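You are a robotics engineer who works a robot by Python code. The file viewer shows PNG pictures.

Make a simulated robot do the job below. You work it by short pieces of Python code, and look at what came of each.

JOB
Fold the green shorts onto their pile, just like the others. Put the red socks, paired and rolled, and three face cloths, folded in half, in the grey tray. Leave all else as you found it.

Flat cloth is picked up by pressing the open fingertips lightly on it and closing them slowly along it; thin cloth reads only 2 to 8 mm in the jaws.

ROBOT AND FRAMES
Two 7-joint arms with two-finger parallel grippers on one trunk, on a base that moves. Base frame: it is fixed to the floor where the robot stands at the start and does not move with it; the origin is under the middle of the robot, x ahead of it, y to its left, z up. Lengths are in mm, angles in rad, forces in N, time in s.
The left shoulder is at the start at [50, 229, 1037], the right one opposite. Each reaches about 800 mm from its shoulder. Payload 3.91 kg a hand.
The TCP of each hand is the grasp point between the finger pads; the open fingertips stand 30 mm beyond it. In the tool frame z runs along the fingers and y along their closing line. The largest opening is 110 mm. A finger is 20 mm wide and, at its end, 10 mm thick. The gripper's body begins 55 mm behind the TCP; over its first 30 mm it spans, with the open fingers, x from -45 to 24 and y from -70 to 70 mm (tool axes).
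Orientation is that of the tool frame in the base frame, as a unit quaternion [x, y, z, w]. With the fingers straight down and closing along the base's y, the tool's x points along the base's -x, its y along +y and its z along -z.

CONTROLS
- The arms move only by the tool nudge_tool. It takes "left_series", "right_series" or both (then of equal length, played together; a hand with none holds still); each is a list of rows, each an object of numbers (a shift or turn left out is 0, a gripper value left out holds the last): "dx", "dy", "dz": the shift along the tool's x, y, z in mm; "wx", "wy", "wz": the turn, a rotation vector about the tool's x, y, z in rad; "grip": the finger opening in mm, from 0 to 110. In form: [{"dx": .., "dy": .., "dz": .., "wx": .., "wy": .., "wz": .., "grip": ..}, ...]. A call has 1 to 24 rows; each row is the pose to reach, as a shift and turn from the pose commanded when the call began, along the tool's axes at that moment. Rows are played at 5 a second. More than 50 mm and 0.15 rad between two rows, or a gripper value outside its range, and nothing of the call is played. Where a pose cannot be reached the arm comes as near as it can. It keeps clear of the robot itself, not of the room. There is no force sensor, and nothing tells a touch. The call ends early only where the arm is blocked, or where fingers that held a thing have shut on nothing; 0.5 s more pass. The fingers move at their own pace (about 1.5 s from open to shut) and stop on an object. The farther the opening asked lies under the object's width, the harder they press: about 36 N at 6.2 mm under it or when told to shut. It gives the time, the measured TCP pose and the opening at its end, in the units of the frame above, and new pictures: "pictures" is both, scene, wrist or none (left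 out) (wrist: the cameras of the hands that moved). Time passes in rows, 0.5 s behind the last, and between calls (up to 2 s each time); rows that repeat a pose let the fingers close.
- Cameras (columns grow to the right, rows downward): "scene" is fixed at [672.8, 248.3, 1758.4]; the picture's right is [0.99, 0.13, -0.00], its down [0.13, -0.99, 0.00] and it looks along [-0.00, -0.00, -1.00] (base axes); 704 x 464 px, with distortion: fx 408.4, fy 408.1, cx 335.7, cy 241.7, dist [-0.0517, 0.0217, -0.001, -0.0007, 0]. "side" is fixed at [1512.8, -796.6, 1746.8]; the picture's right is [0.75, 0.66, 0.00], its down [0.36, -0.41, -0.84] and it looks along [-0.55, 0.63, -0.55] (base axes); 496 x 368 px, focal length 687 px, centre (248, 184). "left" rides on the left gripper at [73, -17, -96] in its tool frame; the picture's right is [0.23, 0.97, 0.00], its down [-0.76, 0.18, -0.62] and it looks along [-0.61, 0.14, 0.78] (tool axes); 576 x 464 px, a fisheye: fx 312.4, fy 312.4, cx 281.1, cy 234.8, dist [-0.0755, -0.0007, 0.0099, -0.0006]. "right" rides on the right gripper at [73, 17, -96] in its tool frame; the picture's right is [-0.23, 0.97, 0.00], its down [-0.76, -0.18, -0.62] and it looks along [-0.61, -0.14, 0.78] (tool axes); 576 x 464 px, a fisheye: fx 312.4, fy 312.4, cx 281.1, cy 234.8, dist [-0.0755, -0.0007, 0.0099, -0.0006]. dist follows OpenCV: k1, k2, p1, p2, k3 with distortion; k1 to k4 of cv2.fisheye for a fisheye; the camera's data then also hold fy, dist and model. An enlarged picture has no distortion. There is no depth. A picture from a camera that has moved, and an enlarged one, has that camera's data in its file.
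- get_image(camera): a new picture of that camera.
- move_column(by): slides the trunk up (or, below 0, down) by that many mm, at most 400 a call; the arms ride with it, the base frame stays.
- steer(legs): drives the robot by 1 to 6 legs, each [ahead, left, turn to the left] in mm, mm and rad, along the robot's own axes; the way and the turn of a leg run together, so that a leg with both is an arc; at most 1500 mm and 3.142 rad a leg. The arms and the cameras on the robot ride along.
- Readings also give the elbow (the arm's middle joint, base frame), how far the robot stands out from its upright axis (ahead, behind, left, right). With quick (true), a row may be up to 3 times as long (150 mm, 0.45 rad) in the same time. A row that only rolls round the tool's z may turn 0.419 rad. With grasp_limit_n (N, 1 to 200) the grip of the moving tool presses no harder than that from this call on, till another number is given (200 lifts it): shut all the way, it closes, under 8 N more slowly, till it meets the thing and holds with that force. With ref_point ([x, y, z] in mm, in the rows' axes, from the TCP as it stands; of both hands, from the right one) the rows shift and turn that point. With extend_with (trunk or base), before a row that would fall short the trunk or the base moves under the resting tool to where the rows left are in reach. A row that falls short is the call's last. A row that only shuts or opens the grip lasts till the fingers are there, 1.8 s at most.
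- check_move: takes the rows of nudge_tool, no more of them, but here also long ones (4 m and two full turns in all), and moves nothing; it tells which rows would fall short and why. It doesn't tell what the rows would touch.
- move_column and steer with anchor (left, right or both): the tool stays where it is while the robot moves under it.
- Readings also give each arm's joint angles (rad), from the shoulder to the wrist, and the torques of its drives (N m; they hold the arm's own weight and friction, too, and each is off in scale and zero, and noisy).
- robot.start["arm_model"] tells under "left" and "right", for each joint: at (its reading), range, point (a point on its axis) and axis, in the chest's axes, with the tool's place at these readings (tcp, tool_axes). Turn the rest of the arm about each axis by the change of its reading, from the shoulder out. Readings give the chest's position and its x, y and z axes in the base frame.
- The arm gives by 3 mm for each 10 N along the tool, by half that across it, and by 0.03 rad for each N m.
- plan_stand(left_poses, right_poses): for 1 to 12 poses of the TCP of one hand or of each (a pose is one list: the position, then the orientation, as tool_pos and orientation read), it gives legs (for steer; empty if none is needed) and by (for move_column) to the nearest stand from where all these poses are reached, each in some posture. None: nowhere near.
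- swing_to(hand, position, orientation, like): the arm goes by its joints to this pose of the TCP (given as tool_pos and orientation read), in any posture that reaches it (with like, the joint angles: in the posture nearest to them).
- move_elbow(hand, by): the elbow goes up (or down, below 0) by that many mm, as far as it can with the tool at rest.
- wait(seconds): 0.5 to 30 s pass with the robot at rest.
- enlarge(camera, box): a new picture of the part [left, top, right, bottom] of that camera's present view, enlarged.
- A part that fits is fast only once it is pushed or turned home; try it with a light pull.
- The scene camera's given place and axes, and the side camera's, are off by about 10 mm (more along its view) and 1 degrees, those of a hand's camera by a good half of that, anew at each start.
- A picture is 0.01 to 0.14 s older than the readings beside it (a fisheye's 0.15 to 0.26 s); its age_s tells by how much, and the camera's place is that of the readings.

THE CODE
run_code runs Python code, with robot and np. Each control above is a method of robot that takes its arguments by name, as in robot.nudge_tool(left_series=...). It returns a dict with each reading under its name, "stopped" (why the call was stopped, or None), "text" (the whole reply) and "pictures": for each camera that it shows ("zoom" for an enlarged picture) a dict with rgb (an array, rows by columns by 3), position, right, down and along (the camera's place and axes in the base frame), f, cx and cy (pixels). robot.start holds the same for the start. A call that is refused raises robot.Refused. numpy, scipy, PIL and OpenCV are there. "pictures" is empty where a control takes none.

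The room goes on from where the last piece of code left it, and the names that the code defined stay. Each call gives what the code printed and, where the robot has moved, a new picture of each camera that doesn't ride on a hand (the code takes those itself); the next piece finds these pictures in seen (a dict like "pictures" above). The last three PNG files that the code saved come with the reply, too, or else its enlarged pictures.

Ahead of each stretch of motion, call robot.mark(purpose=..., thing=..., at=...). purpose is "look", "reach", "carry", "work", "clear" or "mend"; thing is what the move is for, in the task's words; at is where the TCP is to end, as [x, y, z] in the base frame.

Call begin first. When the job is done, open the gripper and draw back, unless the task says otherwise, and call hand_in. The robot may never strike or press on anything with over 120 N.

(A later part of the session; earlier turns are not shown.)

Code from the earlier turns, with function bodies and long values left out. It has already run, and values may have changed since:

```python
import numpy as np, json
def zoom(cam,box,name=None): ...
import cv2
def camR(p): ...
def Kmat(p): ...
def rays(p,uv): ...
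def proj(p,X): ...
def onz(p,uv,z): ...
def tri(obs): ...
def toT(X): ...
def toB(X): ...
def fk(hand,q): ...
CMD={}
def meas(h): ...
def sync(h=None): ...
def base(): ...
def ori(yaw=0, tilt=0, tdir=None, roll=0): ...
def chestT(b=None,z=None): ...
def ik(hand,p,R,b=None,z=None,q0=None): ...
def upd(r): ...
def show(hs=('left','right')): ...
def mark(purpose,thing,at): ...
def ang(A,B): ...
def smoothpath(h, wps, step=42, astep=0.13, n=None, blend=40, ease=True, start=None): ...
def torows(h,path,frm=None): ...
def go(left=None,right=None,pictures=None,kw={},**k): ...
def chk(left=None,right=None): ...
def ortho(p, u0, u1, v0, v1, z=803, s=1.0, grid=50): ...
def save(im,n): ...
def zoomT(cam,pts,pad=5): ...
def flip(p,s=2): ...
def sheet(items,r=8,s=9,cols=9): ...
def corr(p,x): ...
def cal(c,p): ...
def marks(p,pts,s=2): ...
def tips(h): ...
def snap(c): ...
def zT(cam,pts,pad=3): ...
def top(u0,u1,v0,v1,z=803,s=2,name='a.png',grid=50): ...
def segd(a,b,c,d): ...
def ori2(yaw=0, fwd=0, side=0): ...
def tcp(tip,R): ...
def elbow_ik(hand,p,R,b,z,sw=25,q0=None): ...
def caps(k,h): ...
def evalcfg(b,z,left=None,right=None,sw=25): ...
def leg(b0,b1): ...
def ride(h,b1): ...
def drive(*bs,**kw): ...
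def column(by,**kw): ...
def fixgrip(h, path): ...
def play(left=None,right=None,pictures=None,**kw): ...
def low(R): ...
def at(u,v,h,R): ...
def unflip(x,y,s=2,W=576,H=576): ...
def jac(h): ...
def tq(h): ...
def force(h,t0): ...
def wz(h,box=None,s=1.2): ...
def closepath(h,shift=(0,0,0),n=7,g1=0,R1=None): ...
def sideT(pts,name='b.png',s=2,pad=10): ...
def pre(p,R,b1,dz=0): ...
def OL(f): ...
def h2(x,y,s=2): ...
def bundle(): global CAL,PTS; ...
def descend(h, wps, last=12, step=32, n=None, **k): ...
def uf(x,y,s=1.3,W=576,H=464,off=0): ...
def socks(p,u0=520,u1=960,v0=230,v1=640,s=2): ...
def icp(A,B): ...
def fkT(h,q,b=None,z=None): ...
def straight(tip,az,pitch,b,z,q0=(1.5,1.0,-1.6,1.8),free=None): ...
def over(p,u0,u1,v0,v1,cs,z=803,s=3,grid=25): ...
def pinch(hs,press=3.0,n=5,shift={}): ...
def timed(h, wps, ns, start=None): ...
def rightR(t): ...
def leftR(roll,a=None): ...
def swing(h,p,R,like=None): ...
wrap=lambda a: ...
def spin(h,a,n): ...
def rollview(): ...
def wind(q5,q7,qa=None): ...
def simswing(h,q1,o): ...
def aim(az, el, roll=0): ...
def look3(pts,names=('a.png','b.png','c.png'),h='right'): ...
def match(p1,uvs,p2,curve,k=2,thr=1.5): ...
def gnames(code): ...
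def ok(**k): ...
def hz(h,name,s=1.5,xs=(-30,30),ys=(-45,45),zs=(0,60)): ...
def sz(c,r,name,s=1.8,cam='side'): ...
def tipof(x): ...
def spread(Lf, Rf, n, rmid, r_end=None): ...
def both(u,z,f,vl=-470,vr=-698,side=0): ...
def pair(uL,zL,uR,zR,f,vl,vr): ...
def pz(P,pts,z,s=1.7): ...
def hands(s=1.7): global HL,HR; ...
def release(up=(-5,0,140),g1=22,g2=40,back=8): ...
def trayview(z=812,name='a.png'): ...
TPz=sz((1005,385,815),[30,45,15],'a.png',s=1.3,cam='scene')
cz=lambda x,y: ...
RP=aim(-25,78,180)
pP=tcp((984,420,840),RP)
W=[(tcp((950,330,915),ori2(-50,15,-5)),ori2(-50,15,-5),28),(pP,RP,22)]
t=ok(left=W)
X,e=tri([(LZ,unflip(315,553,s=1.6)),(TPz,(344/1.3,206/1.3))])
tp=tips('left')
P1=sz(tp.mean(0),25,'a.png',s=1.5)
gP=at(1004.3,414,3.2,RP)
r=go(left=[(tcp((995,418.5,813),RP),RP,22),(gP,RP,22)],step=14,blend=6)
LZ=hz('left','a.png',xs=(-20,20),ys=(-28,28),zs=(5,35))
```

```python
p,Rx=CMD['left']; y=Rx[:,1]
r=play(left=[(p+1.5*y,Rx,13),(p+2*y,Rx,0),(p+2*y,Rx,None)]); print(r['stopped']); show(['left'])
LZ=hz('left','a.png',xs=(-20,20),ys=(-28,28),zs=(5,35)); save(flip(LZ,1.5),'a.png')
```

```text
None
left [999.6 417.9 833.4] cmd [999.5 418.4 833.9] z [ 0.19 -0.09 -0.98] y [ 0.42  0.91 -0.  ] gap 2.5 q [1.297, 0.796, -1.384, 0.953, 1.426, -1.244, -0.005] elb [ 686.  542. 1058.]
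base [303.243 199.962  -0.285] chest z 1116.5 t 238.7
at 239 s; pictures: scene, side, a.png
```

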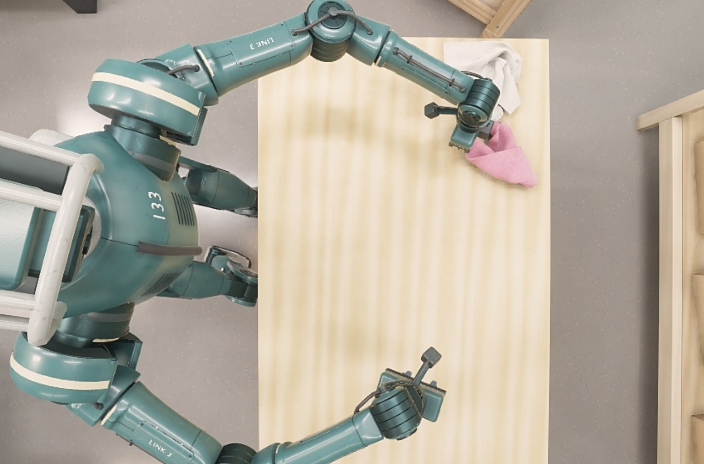

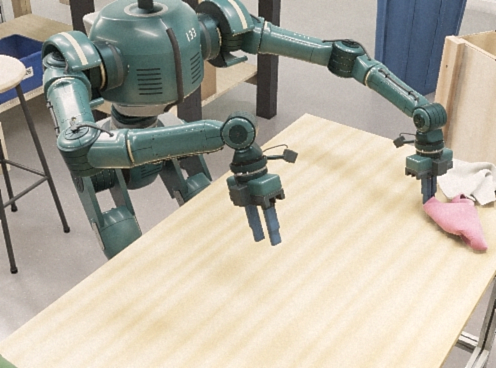

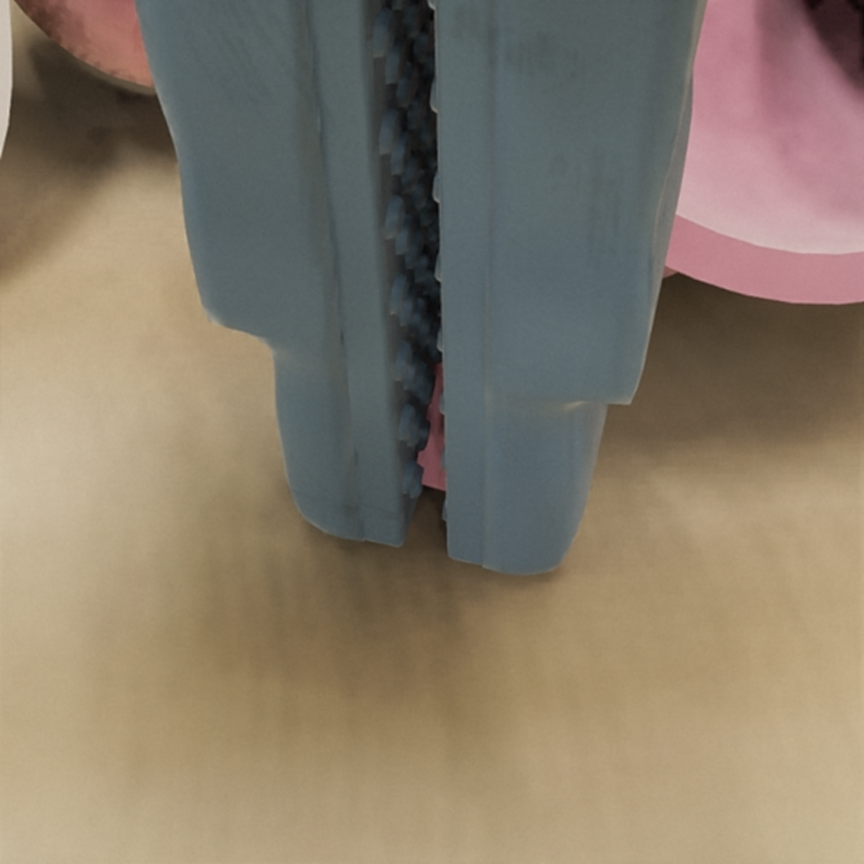

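```python
Ra=ori2(-35,20,-5); Rb=ori2(-55,38,-5); Rc=ori2(-72,52,0)
WL=[(tcp((992,378,880),Ra),Ra),(tcp((955,255,1040),Rb),Rb),(tcp((905,125,1178),Rc),Rc)]
RR=aim(58,28); WR=[(tcp((790,-50,970),RR),RR,52)]
for w in WL: evalcfg(base(),1117,left=w,right=WR[0])
t=ok(left=WL)+ok(right=WR); print(t)
if t.count('every row')==2:
    mark('work','pink face cloth',WL[-1][0])
    r=go(left=WL,right=WR,step=34); print(r['stopped'],'out of reach' in r['text']); show()
```

```text
[303.243 199.962  -0.285] 1117 l: L502 e0 body290 q[ 1.9  0.8 -2.2  1.3  1.7 -0.9  0.2] r: L441 e0 body273 q[ 1.9  0.9 -2.2  1.7 -0.1  0.6 -1.5] arms 342
[303.243 199.962  -0.285] 1117 l: L437 e0 body260 q[ 2.2  0.7 -2.1  1.7  1.4 -1.1  0.4] r: L441 e0 body273 q[ 1.9  0.9 -2.2  1.7 -0.1  0.6 -1.5] arms 302
[303.243 199.962  -0.285] 1117 l: L466 e0 body209 q[ 2.2  0.3 -1.8  1.5  1.3 -1.5  0.2] r: L441 e0 body273 q[ 1.9  0.9 -2.2  1.7 -0.1  0.6 -1.5] arms 202
every row is in reachevery row is in reach
None False
left [ 881.2  124.8 1196.1] cmd [ 881.4  125.  1196.5] z [ 0.79  0.   -0.61] y [0.58 0.31 0.75] gap 2.5 q [1.948, 0.349, -1.44, 1.532, 1.004, -1.707, 0.089] elb [ 703.  412. 1228.]
right [775.5 -73.4 984.5] cmd [776.  -72.5 984.1] z [ 0.47  0.75 -0.47] y [ 0.85 -0.53  0.  ] gap 52.2 q [0.927, 0.798, -0.778, 1.651, -1.288, 1.035, -0.787] elb [ 408. -291.  991.]
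base [303.243 199.962  -0.285] chest z 1116.1 t 242.4
at 242 s; pictures: scene, side
```

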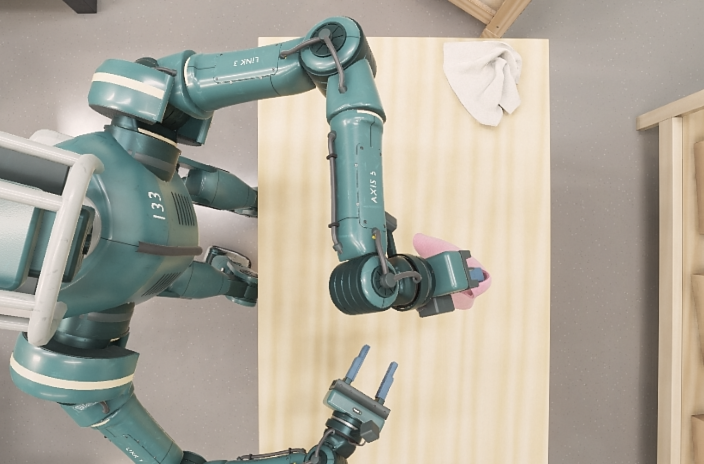

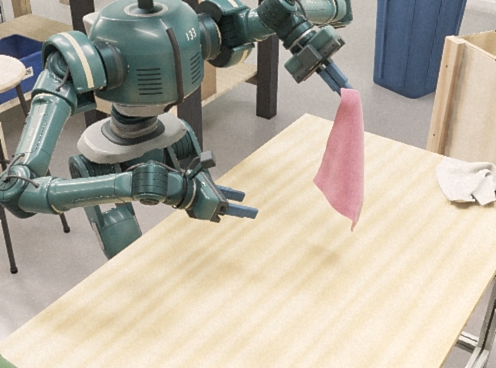

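```python
tl=tipof(meas('left'))
S1=sz(tl-[0,0,190],[90,90,190],'c.png',s=2); hands()
```

```text
at 245 s; pictures: c.png, a.png, b.png
```

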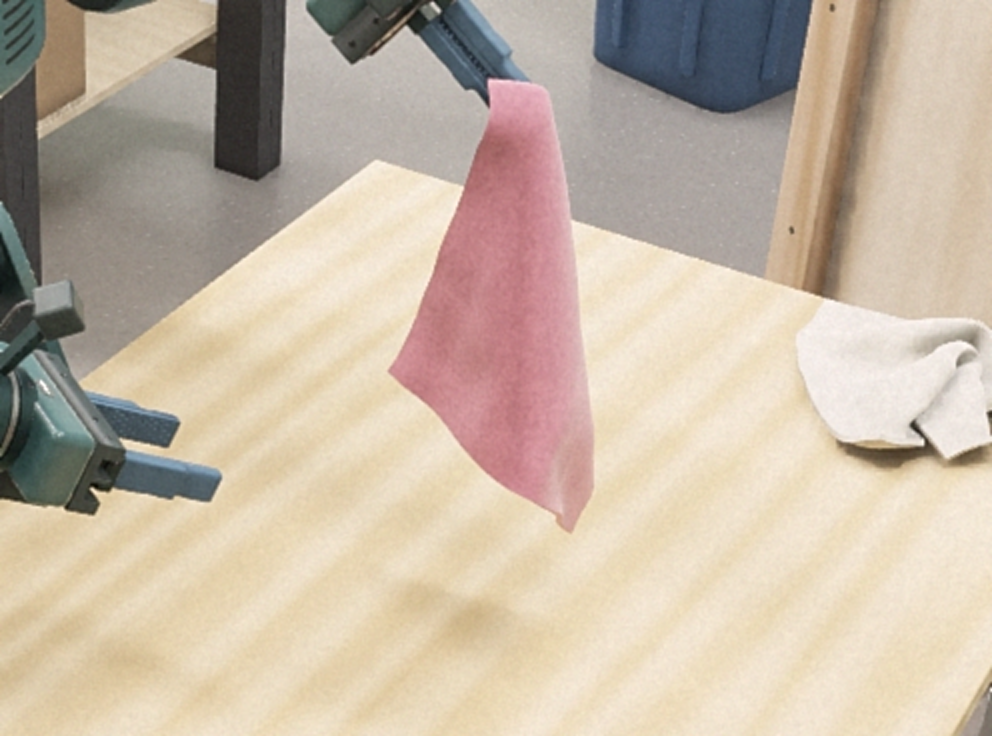

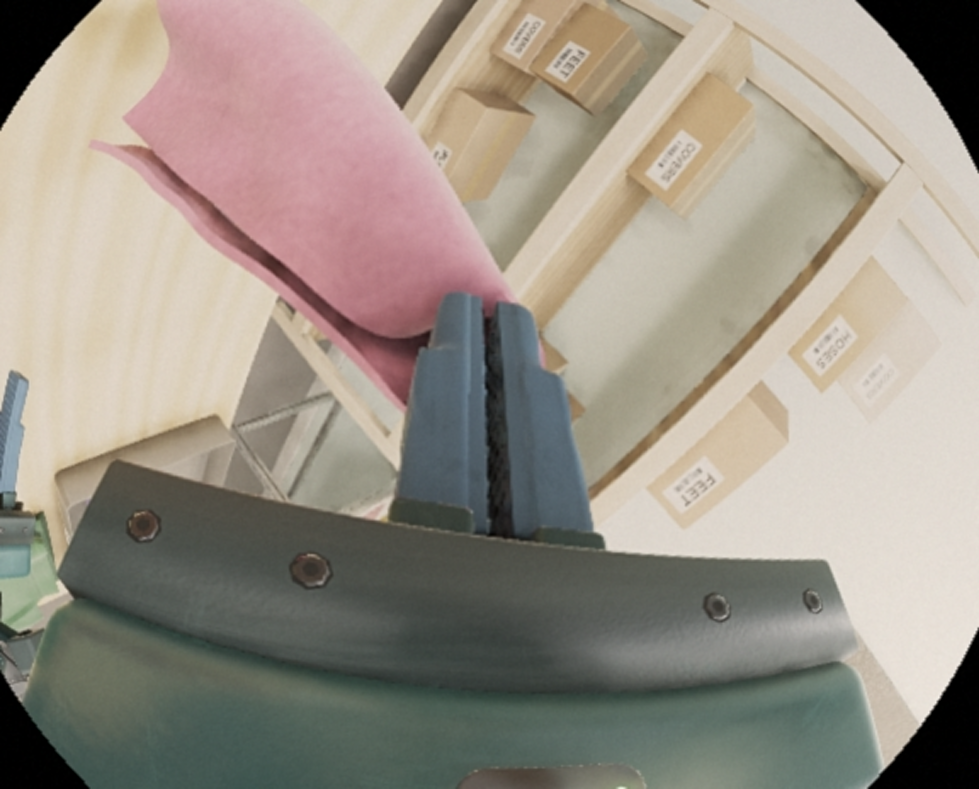

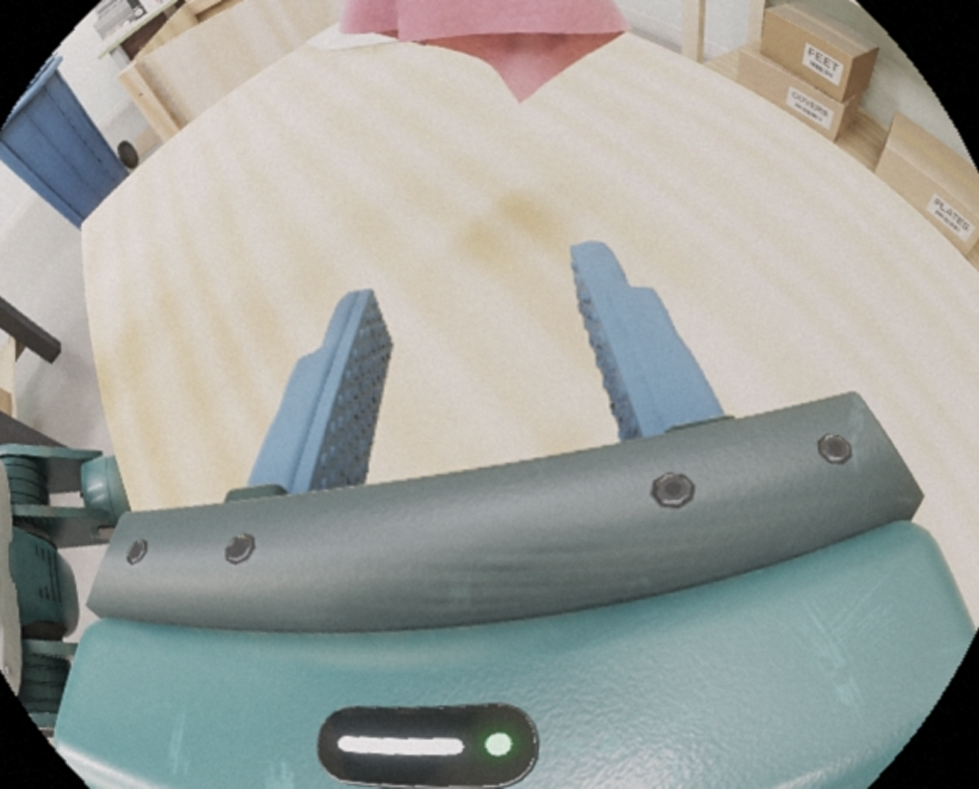

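```python
c=(860,125,950)
S1=sz(c,[70,50,70],'b.png'); HLz=sz(c,[55,45,40],'a.png',s=1.5,cam='left')
snap('right'); HZ=cal('right',robot.enlarge(camera='right',box=[180,0,330,70])['pictures']['zoom']); save(cv2.resize(HZ['rgb'],None,fx=1.5,fy=1.5,interpolation=cv2.INTER_CUBIC),'c.png')
```

```text
at 247 s; pictures: b.png, a.png, c.png
```

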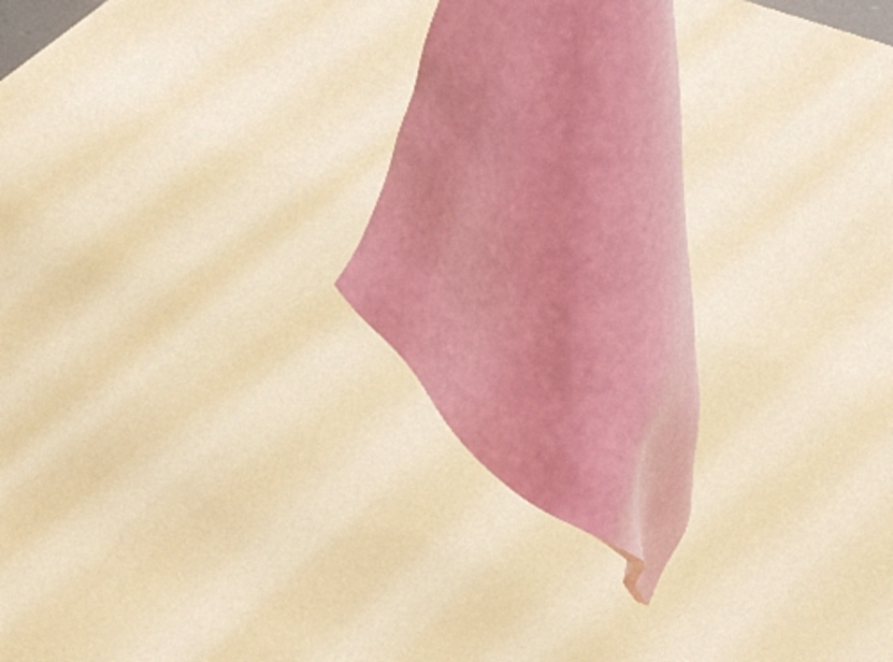

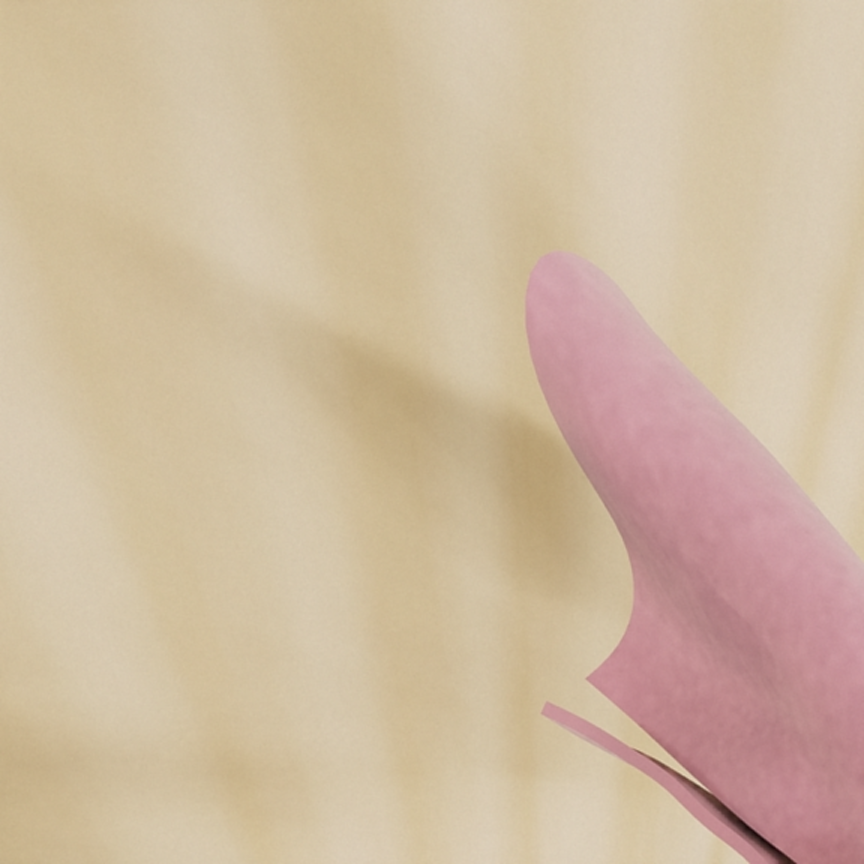

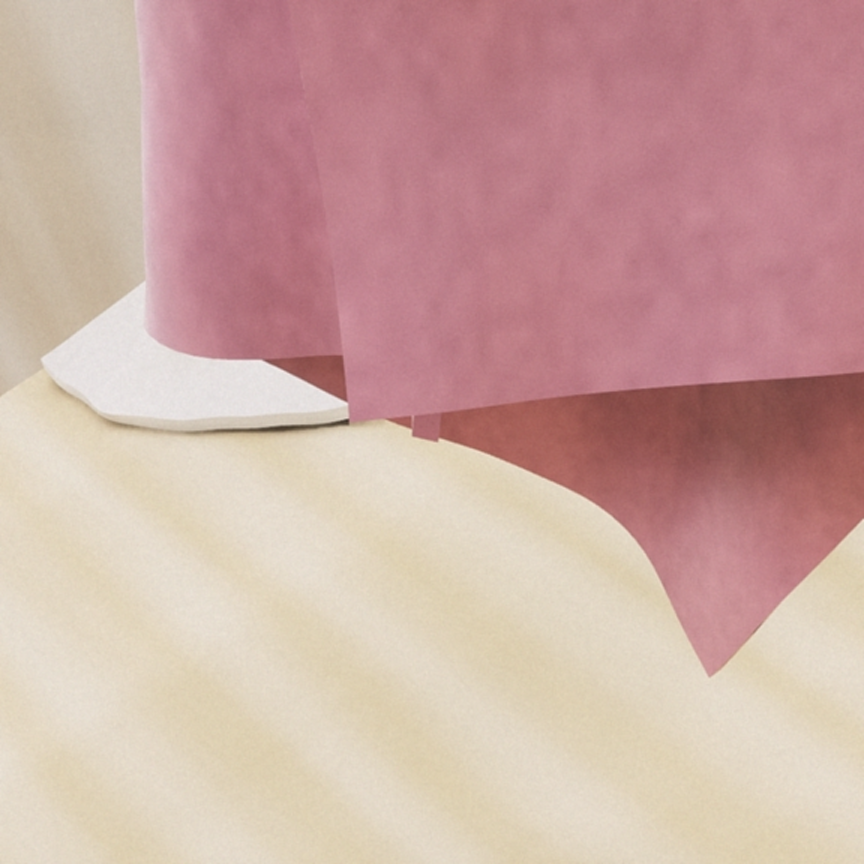

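```python
oS=(S1,(334/1.8,284/1.8)); oR=(HZ,(350/1.5,421/1.5)); oL=(HLz,(543/1.5,708/1.5))
for o in([oS,oR],[oS,oL],[oR,oL]):
    X,e=tri(o); print(toT(X).round(1),e)
A=toT(tri([oS,oR])[0])
X,e=tri([(HZ,(426/1.5,440/1.5)),(HLz,(585/1.5,679/1.5))]); print('C',toT(X).round(1),e)
print('lower'); m=match(HZ,np.array([(420,415),(520,403),(640,390),(800,376)])/1.5,S1,np.array([(334,284),(365,320),(405,360),(440,415),(480,462),(540,510),(590,533)])/1.8)
print('upper'); m=match(HZ,np.array([(342,340),(328,240),(310,120)])/1.5,S1,np.array([(334,284),(360,240),(385,180),(403,120),(420,75),(436,5)])/1.8)
for q in[(633,590),(600,490),(530,330)]: print(toT(onz(HLz,(q[0]/1.5,q[1]/1.5),930))[0].round(0))
tl=tipof(meas('left')); print(tl,np.linalg.norm(tl-A))
S2=sz(tl,32,'a.png',s=1.5); T2=sz(tl-[0,0,20],45,'b.png',s=1.2,cam='scene')
```

```text
[853.2  86.9 980.9] [1.4, 1.4]
[854.4  89.2 981.7] [2.1, 2.1]
[856.1  89.3 978.5] [1.2, 1.2]
C [871.2  97.2 965.8] [0.5, 0.5]
lower
[280. 277.] [864.  85. 976.] [0.1, 0.1]
[347. 269.] [880.  80. 971.] [0.1, 0.1]
[427. 260.] [896.  70. 969.] [0.1, 0.1]
[533. 251.] [917.  56. 965.] [0.1, 0.1]
upper
[228. 227.] [856.  86. 989.] [0.0, 0.0]
[219. 160.] [860.  88. 998.] [0.2, 0.2]
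[207.  80.] [ 863.   90. 1009.] [0.0, 0.0]
[897. 120. 930.]
[888. 144. 930.]
[872. 171. 930.]
[ 904.912  124.828 1177.709] 207.03511958970407
at 247 s; pictures: a.png, b.png
```

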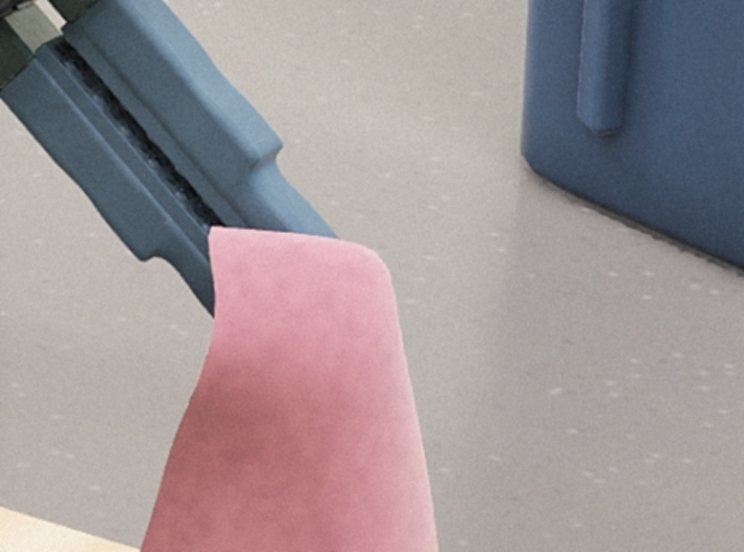

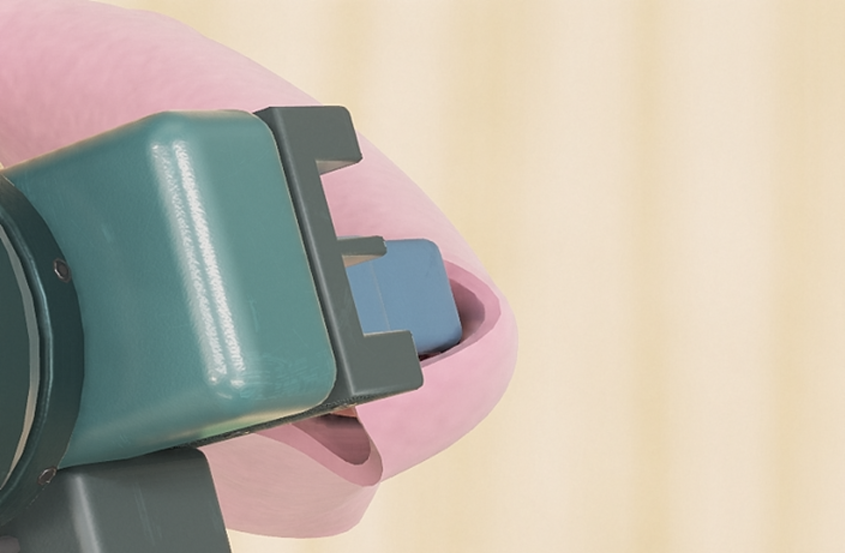

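```python
def apath(az,el,depth=-14,g=34):
    Rx=aim(az,el); d=Rx[:,2]; c=A+8*Rx[:,0]+2*Rx[:,1]; Rm=aim((az+58)/2-6,(el+28)/2)
    return smoothpath('right',[(tcp(c-45*d+[10,-35,0],Rm),Rm,42),(tcp(c+depth*d,Rx),Rx,g)],step=30,blend=25),Rx,c
for az,el in[(5,30),(12,30),(18,30),(24,30)]:
    P,Rx,c=apath(az,el); print(az,el,len(P),ok(right=P+[(tcp(c+17*Rx[:,2],Rx),Rx)])[:160]); evalcfg(base(),1117,left=CMD['left'],right=(tcp(c+17*Rx[:,2],Rx),Rx))
    print(ik('right',tcp(c+17*Rx[:,2],Rx),Rx) if False else '')
```

```text
5 30 9 every row is in reach
[303.243 199.962  -0.285] 1117 l: L466 e0 body209 q[ 2.2  0.3 -1.8  1.5  1.3 -1.5  0.2] r: L410 e0 body156 q[ 1.9  0.3 -2.   1.8 -2.5  1.   1.7] arms 51

12 30 8 every row is in reach
[303.243 199.962  -0.285] 1117 l: L466 e0 body209 q[ 2.2  0.3 -1.8  1.5  1.3 -1.5  0.2] r: L408 e0 body166 q[ 1.9  0.3 -2.   1.8 -2.6  0.8  1.6] arms 55

18 30 7 every row is in reach
[303.243 199.962  -0.285] 1117 l: L466 e0 body209 q[ 2.2  0.3 -1.8  1.5  1.3 -1.5  0.2] r: L410 e0 body177 q[ 1.9  0.4 -2.   1.8 -2.6  0.7  1.5] arms 57

24 30 7 every row is in reach
[303.243 199.962  -0.285] 1117 l: L466 e0 body209 q[ 2.2  0.3 -1.8  1.5  1.3 -1.5  0.2] r: L414 e0 body189 q[ 1.9  0.4 -2.   1.8 -2.5  0.5  1.4] arms 60
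at 247 s; pictures: scene, side
```

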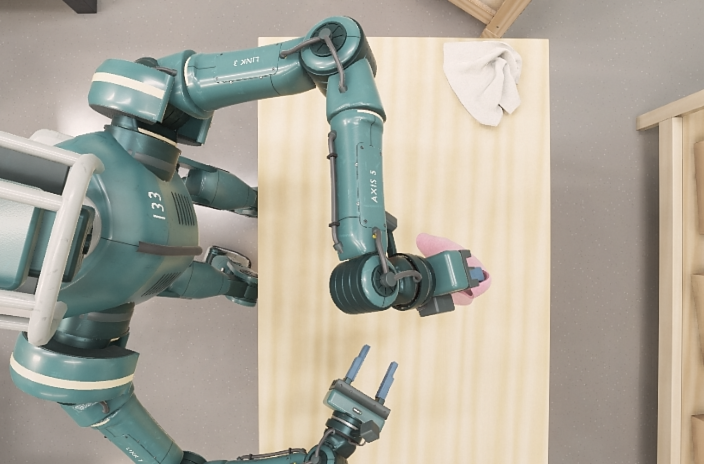

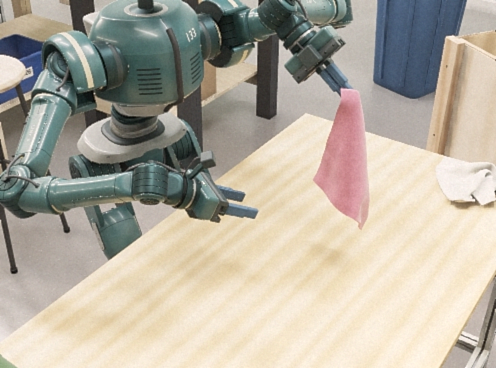

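```python
P,RA,c=apath(15,30,depth=-12,g=32)
mark('reach','pink face cloth',tcp(c+17*RA[:,2],RA))
r=play(right=P); print(r['stopped'],'out of reach' in r['text']); show(['right'])
HZ=hz('right','a.png',zs=(20,80)); S1=sz(A,45,'b.png')
```

```text
None False
right [ 822.4   75.8 1008.4] cmd [ 822.4   76.6 1008.8] z [ 0.84  0.22 -0.5 ] y [ 0.26 -0.97  0.  ] gap 32.2 q [1.073, 0.361, -1.056, 1.911, -2.662, 1.225, 0.764] elb [ 513. -198.  984.]
base [303.143 199.974  -0.285] chest z 1116.1 t 248.4
at 249 s; pictures: scene, side, a.png, b.png
```

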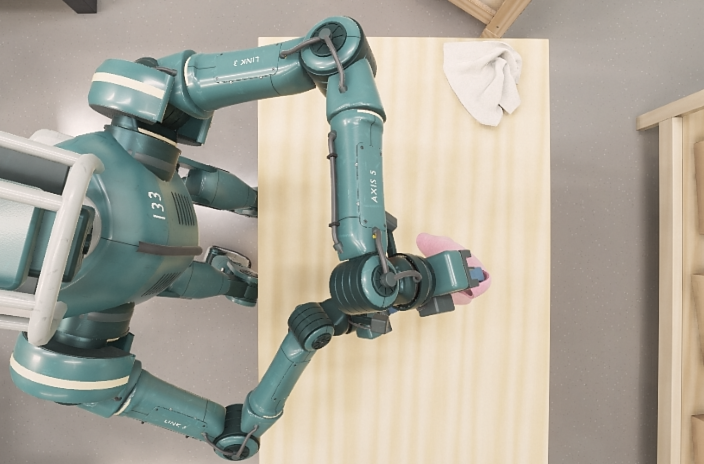

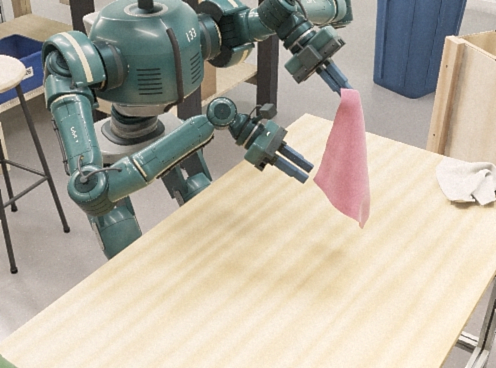

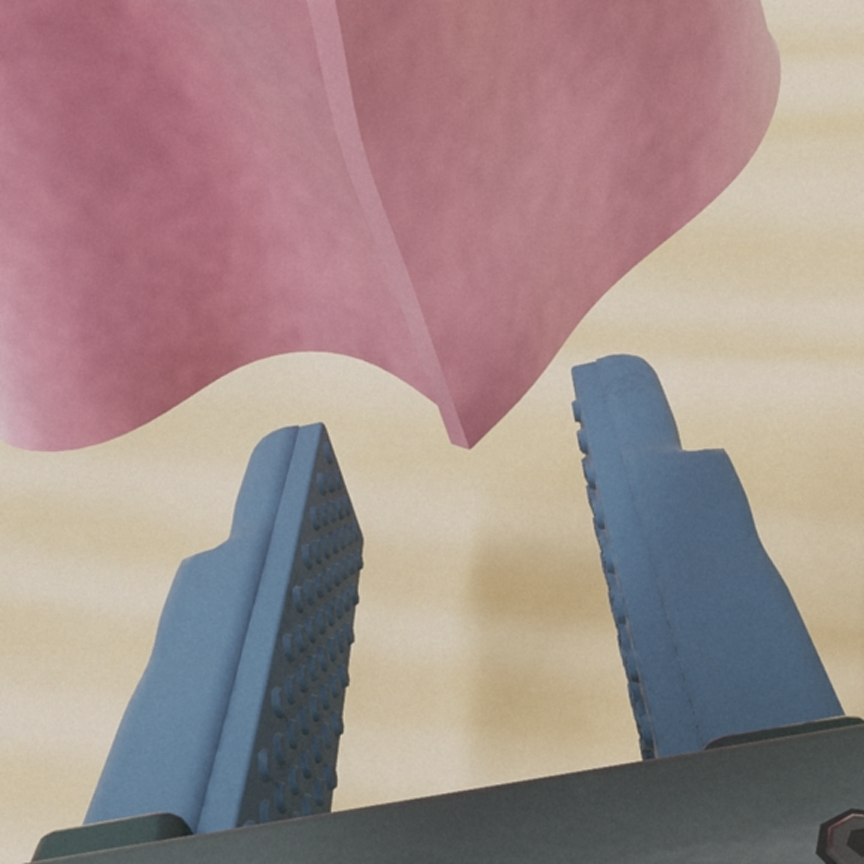

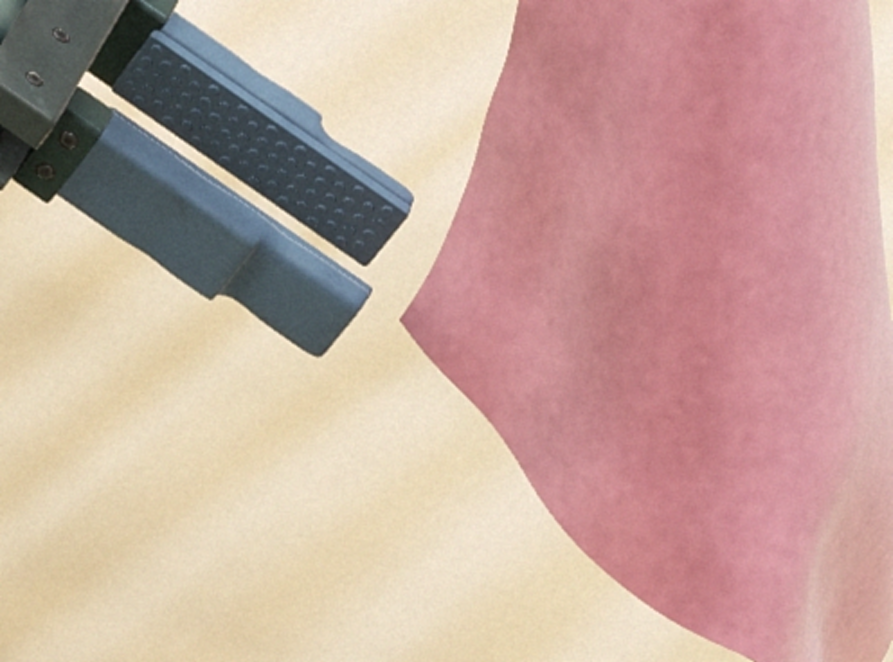

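```python
X,e=tri([(S1,(400/1.8,319/1.8)),(HZ,(470/1.5,449/1.5))]); A2=toT(X); p,Rx=meas('right'); print(A2,e,Rx.T@(A2-p))
c=A2+8*RA[:,0]-0*RA[:,1]
r=go(right=[(tcp(c+18*RA[:,2],RA),RA,30)],step=14); print(r['stopped'],'out of reach' in r['text']); show(['right'])
HZ=hz('right','a.png',zs=(10,60),xs=(-20,25),ys=(-35,35)); S1=sz(A,40,'b.png'); HLz=sz(A,40,'c.png',s=1.3,cam='left')
```

```text
[854.56   84.884 983.622] [0.5, 0.5] [-4.83  -0.454 41.316]
None False
right [848.5  82.4 996.5] cmd [848.4  83.2 996.5] z [ 0.84  0.22 -0.5 ] y [ 0.26 -0.97  0.  ] gap 32.2 q [1.077, 0.311, -1.07, 1.792, -2.672, 1.157, 0.733] elb [ 521. -184.  982.]
base [303.143 199.974  -0.285] chest z 1116.1 t 249.9
at 250 s; pictures: scene, side, a.png, b.png, c.png
```

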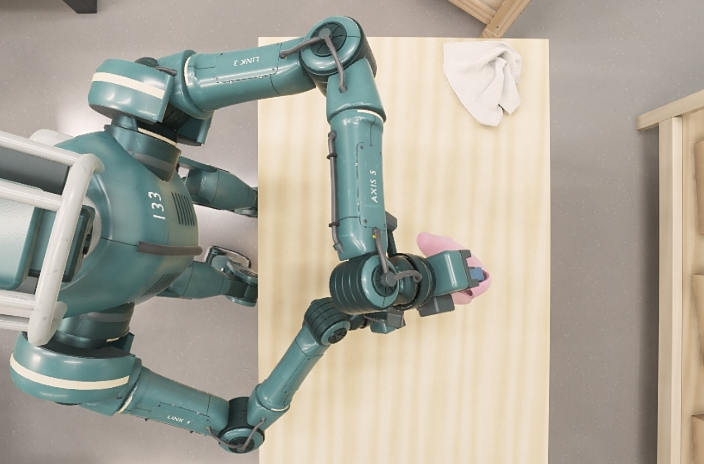

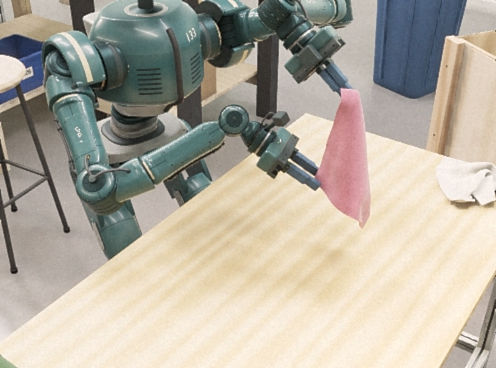

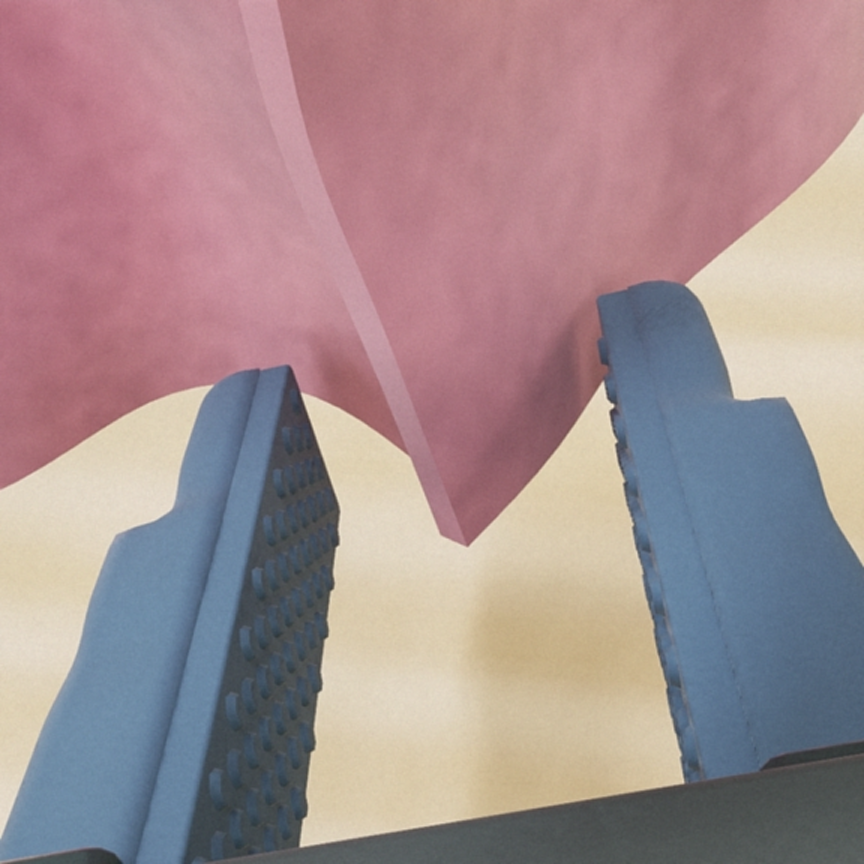

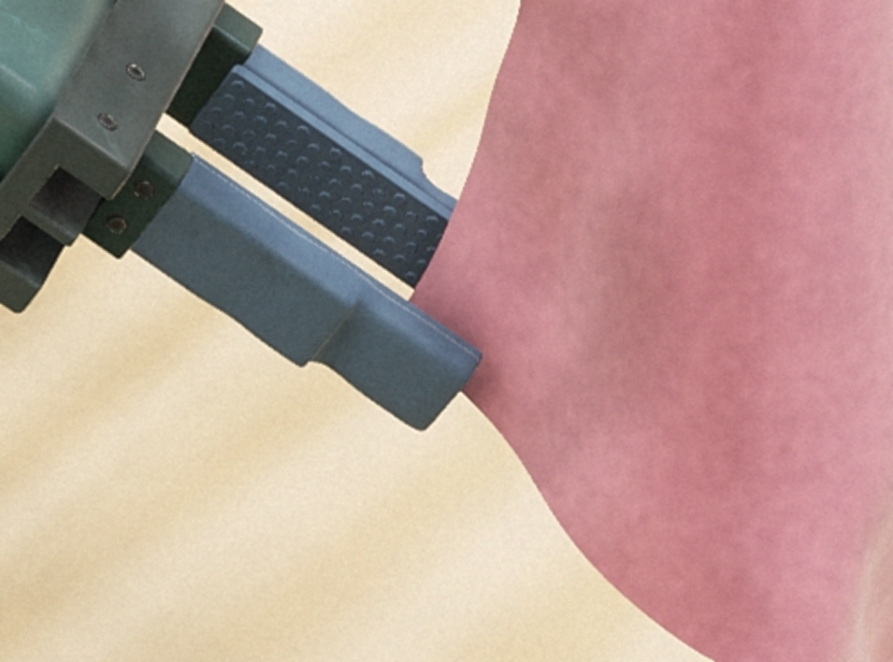

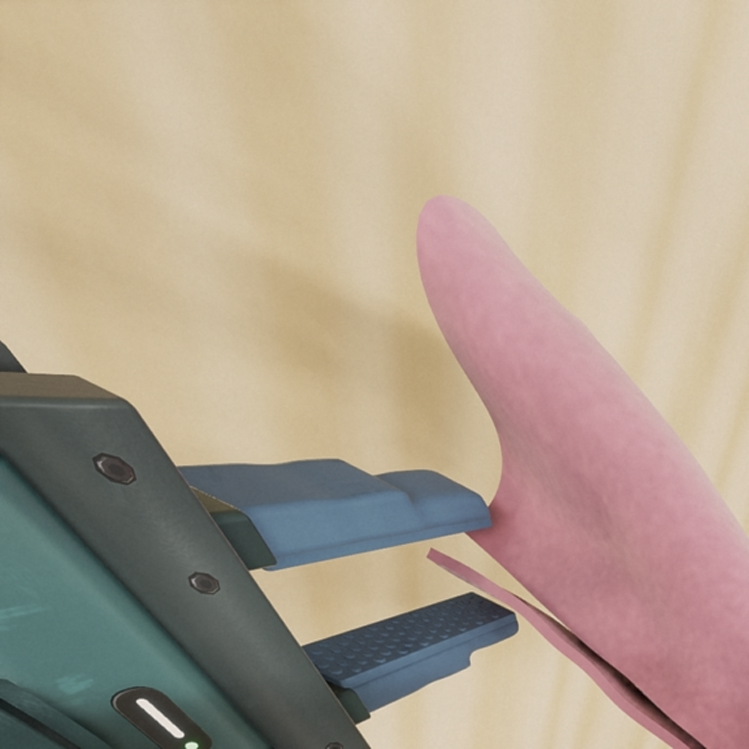

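```python
p,Rx=CMD['right']; y=Rx[:,1]
r=play(right=[(p+2*y,Rx,14),(p+4*y,Rx,0),(p+4*y,Rx,None)]); print(r['stopped']); show(['right'])
HZ=hz('right','a.png',zs=(10,60),xs=(-20,25),ys=(-35,35)); HLz=sz(A,40,'c.png',s=1.3,cam='left')
print(np.linalg.norm(tipof(CMD['left'])-tipof(CMD['right'])))
```

```text
None
right [849.8  78.4 996.6] cmd [849.4  79.4 996.5] z [ 0.84  0.22 -0.5 ] y [ 0.26 -0.97  0.  ] gap 3.2 q [1.079, 0.318, -1.066, 1.791, -2.663, 1.15, 0.724] elb [ 520. -187.  983.]
base [303.243 199.962  -0.285] chest z 1116.1 t 250.5
202.5732861358031
at 252 s; pictures: scene, side, a.png, c.png
```

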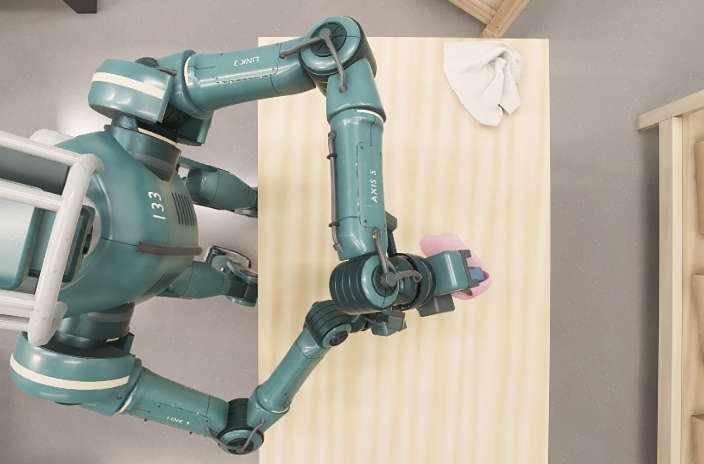

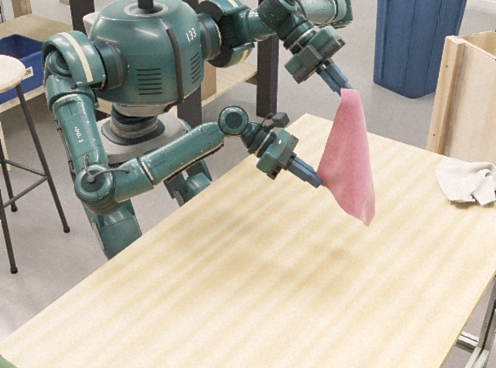

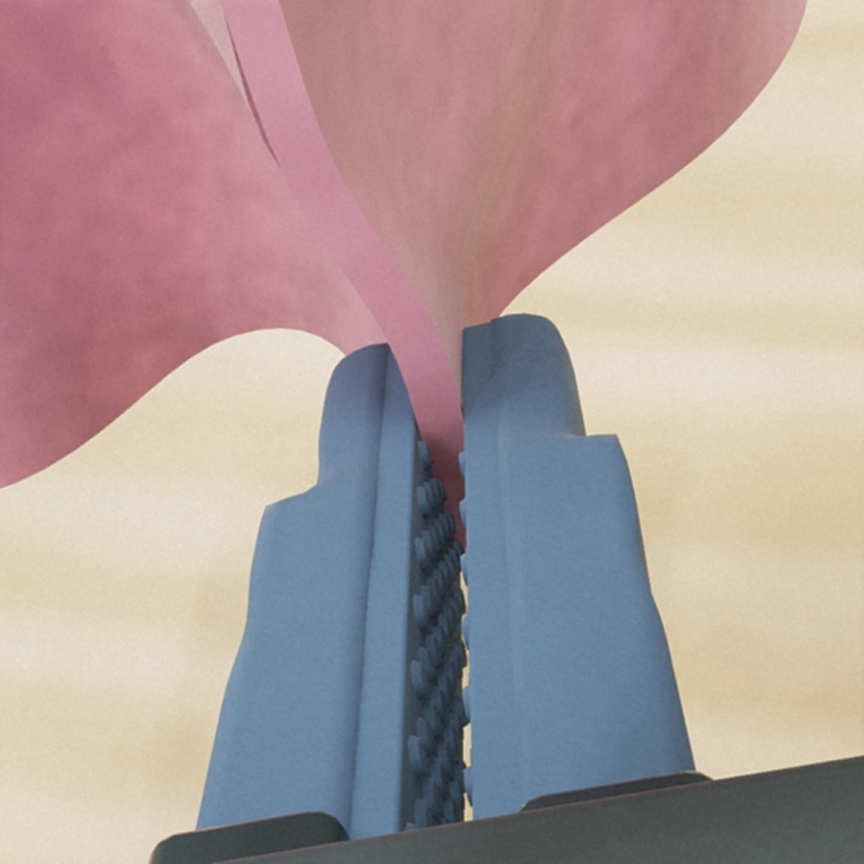

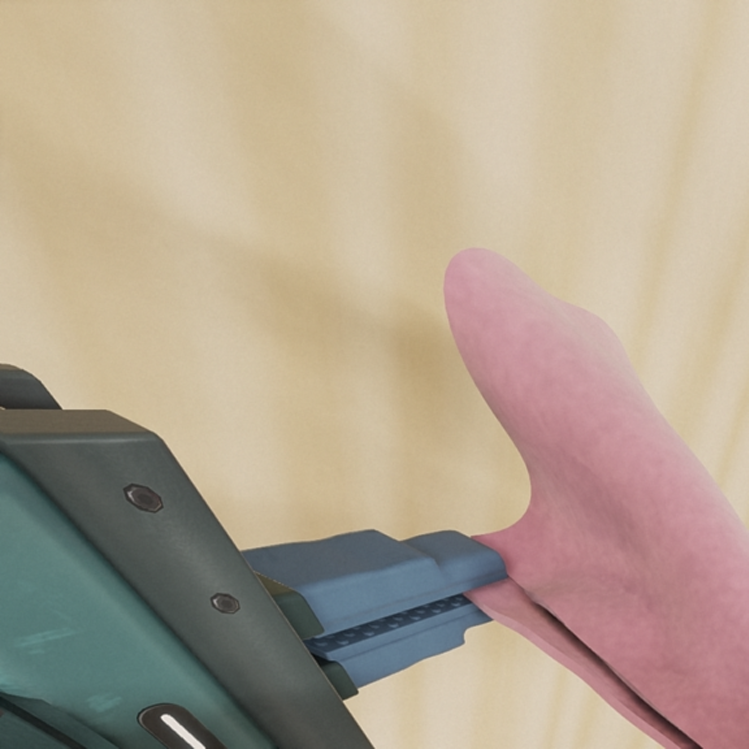

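```python
bT=np.array([305,-583,0.])
l=(tcp((897,-468,1150),OL(42)),OL(42)); q=(tcp((895,-694,1146),OL(42)),OL(42)); Lf=pre(*l,bT); Rf=pre(*q,bT); print(tipof(Lf),tipof(Rf))
PL,PR=spread(Lf,Rf,14,8)
print(max(ang(PR[i][1],PR[i+1][1]) for i in range(13)),max(np.linalg.norm(PR[i][0]-PR[i+1][0]) for i in range(13)))
t=ok(left=PL,right=PR); print(t)
for i in(2,5,8,11): evalcfg(base(),1117,left=PL[i][:2],right=PR[i][:2])
if 'every row' in t:
    mark('work','pink face cloth',Rf[0])
    r=play(left=PL,right=PR); print(r['stopped'],'out of reach' in r['text']); show()
    c=(tipof(Lf)+tipof(Rf))/2-[0,0,120]
    S1=sz(c,[70,150,160],'c.png'); hands(1.5)
```

```text
[ 903.705  143.985 1150.   ] [ 838.283  -72.348 1146.   ]
0.10576576030493705 20.74300100909658
every row is in reach
[303.243 199.962  -0.285] 1117 l: L461 e0 body212 q[ 2.2  0.4 -1.8  1.6  1.3 -1.4  0.1] r: L403 e0 body187 q[ 1.9  0.4 -2.   1.8 -2.3  0.7  1.2] arms 60
[303.243 199.962  -0.285] 1117 l: L456 e0 body217 q[ 2.2  0.4 -1.8  1.6  1.4 -1.3 -0.1] r: L405 e0 body203 q[ 2.1  0.5 -2.   1.8 -2.   0.8  0.6] arms 71
[303.243 199.962  -0.285] 1117 l: L454 e0 body223 q[ 2.3  0.5 -1.9  1.6  1.4 -1.3 -0.2] r: L417 e0 body217 q[ 2.2  0.5 -2.   1.8 -1.8  0.9  0.1] arms 71
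[303.243 199.962  -0.285] 1117 l: L455 e0 body229 q[ 2.3  0.5 -1.9  1.6  1.5 -1.2 -0.4] r: L441 e0 body227 q[ 2.2  0.5 -1.9  1.7 -1.6  1.1 -0.3] arms 73
None False
left [ 884.7  149.7 1172.1] cmd [ 884.4  149.6 1172.3] z [ 0.64 -0.19 -0.74] y [ 0.71 -0.21  0.67] gap 2.5 q [1.894, 0.515, -1.379, 1.581, 1.218, -1.553, -0.534] elb [ 705.  462. 1208.]
right [ 818.3  -67.2 1168.2] cmd [ 819.   -66.7 1168.3] z [ 0.64 -0.19 -0.74] y [ 0.71 -0.21  0.67] gap 2.8 q [1.752, 0.473, -1.19, 1.593, -2.053, 1.676, -0.567] elb [ 517. -232. 1175.]
base [303.243 199.962  -0.285] chest z 1116.1 t 256.5
at 258 s; pictures: scene, side, c.png, a.png, b.png
```

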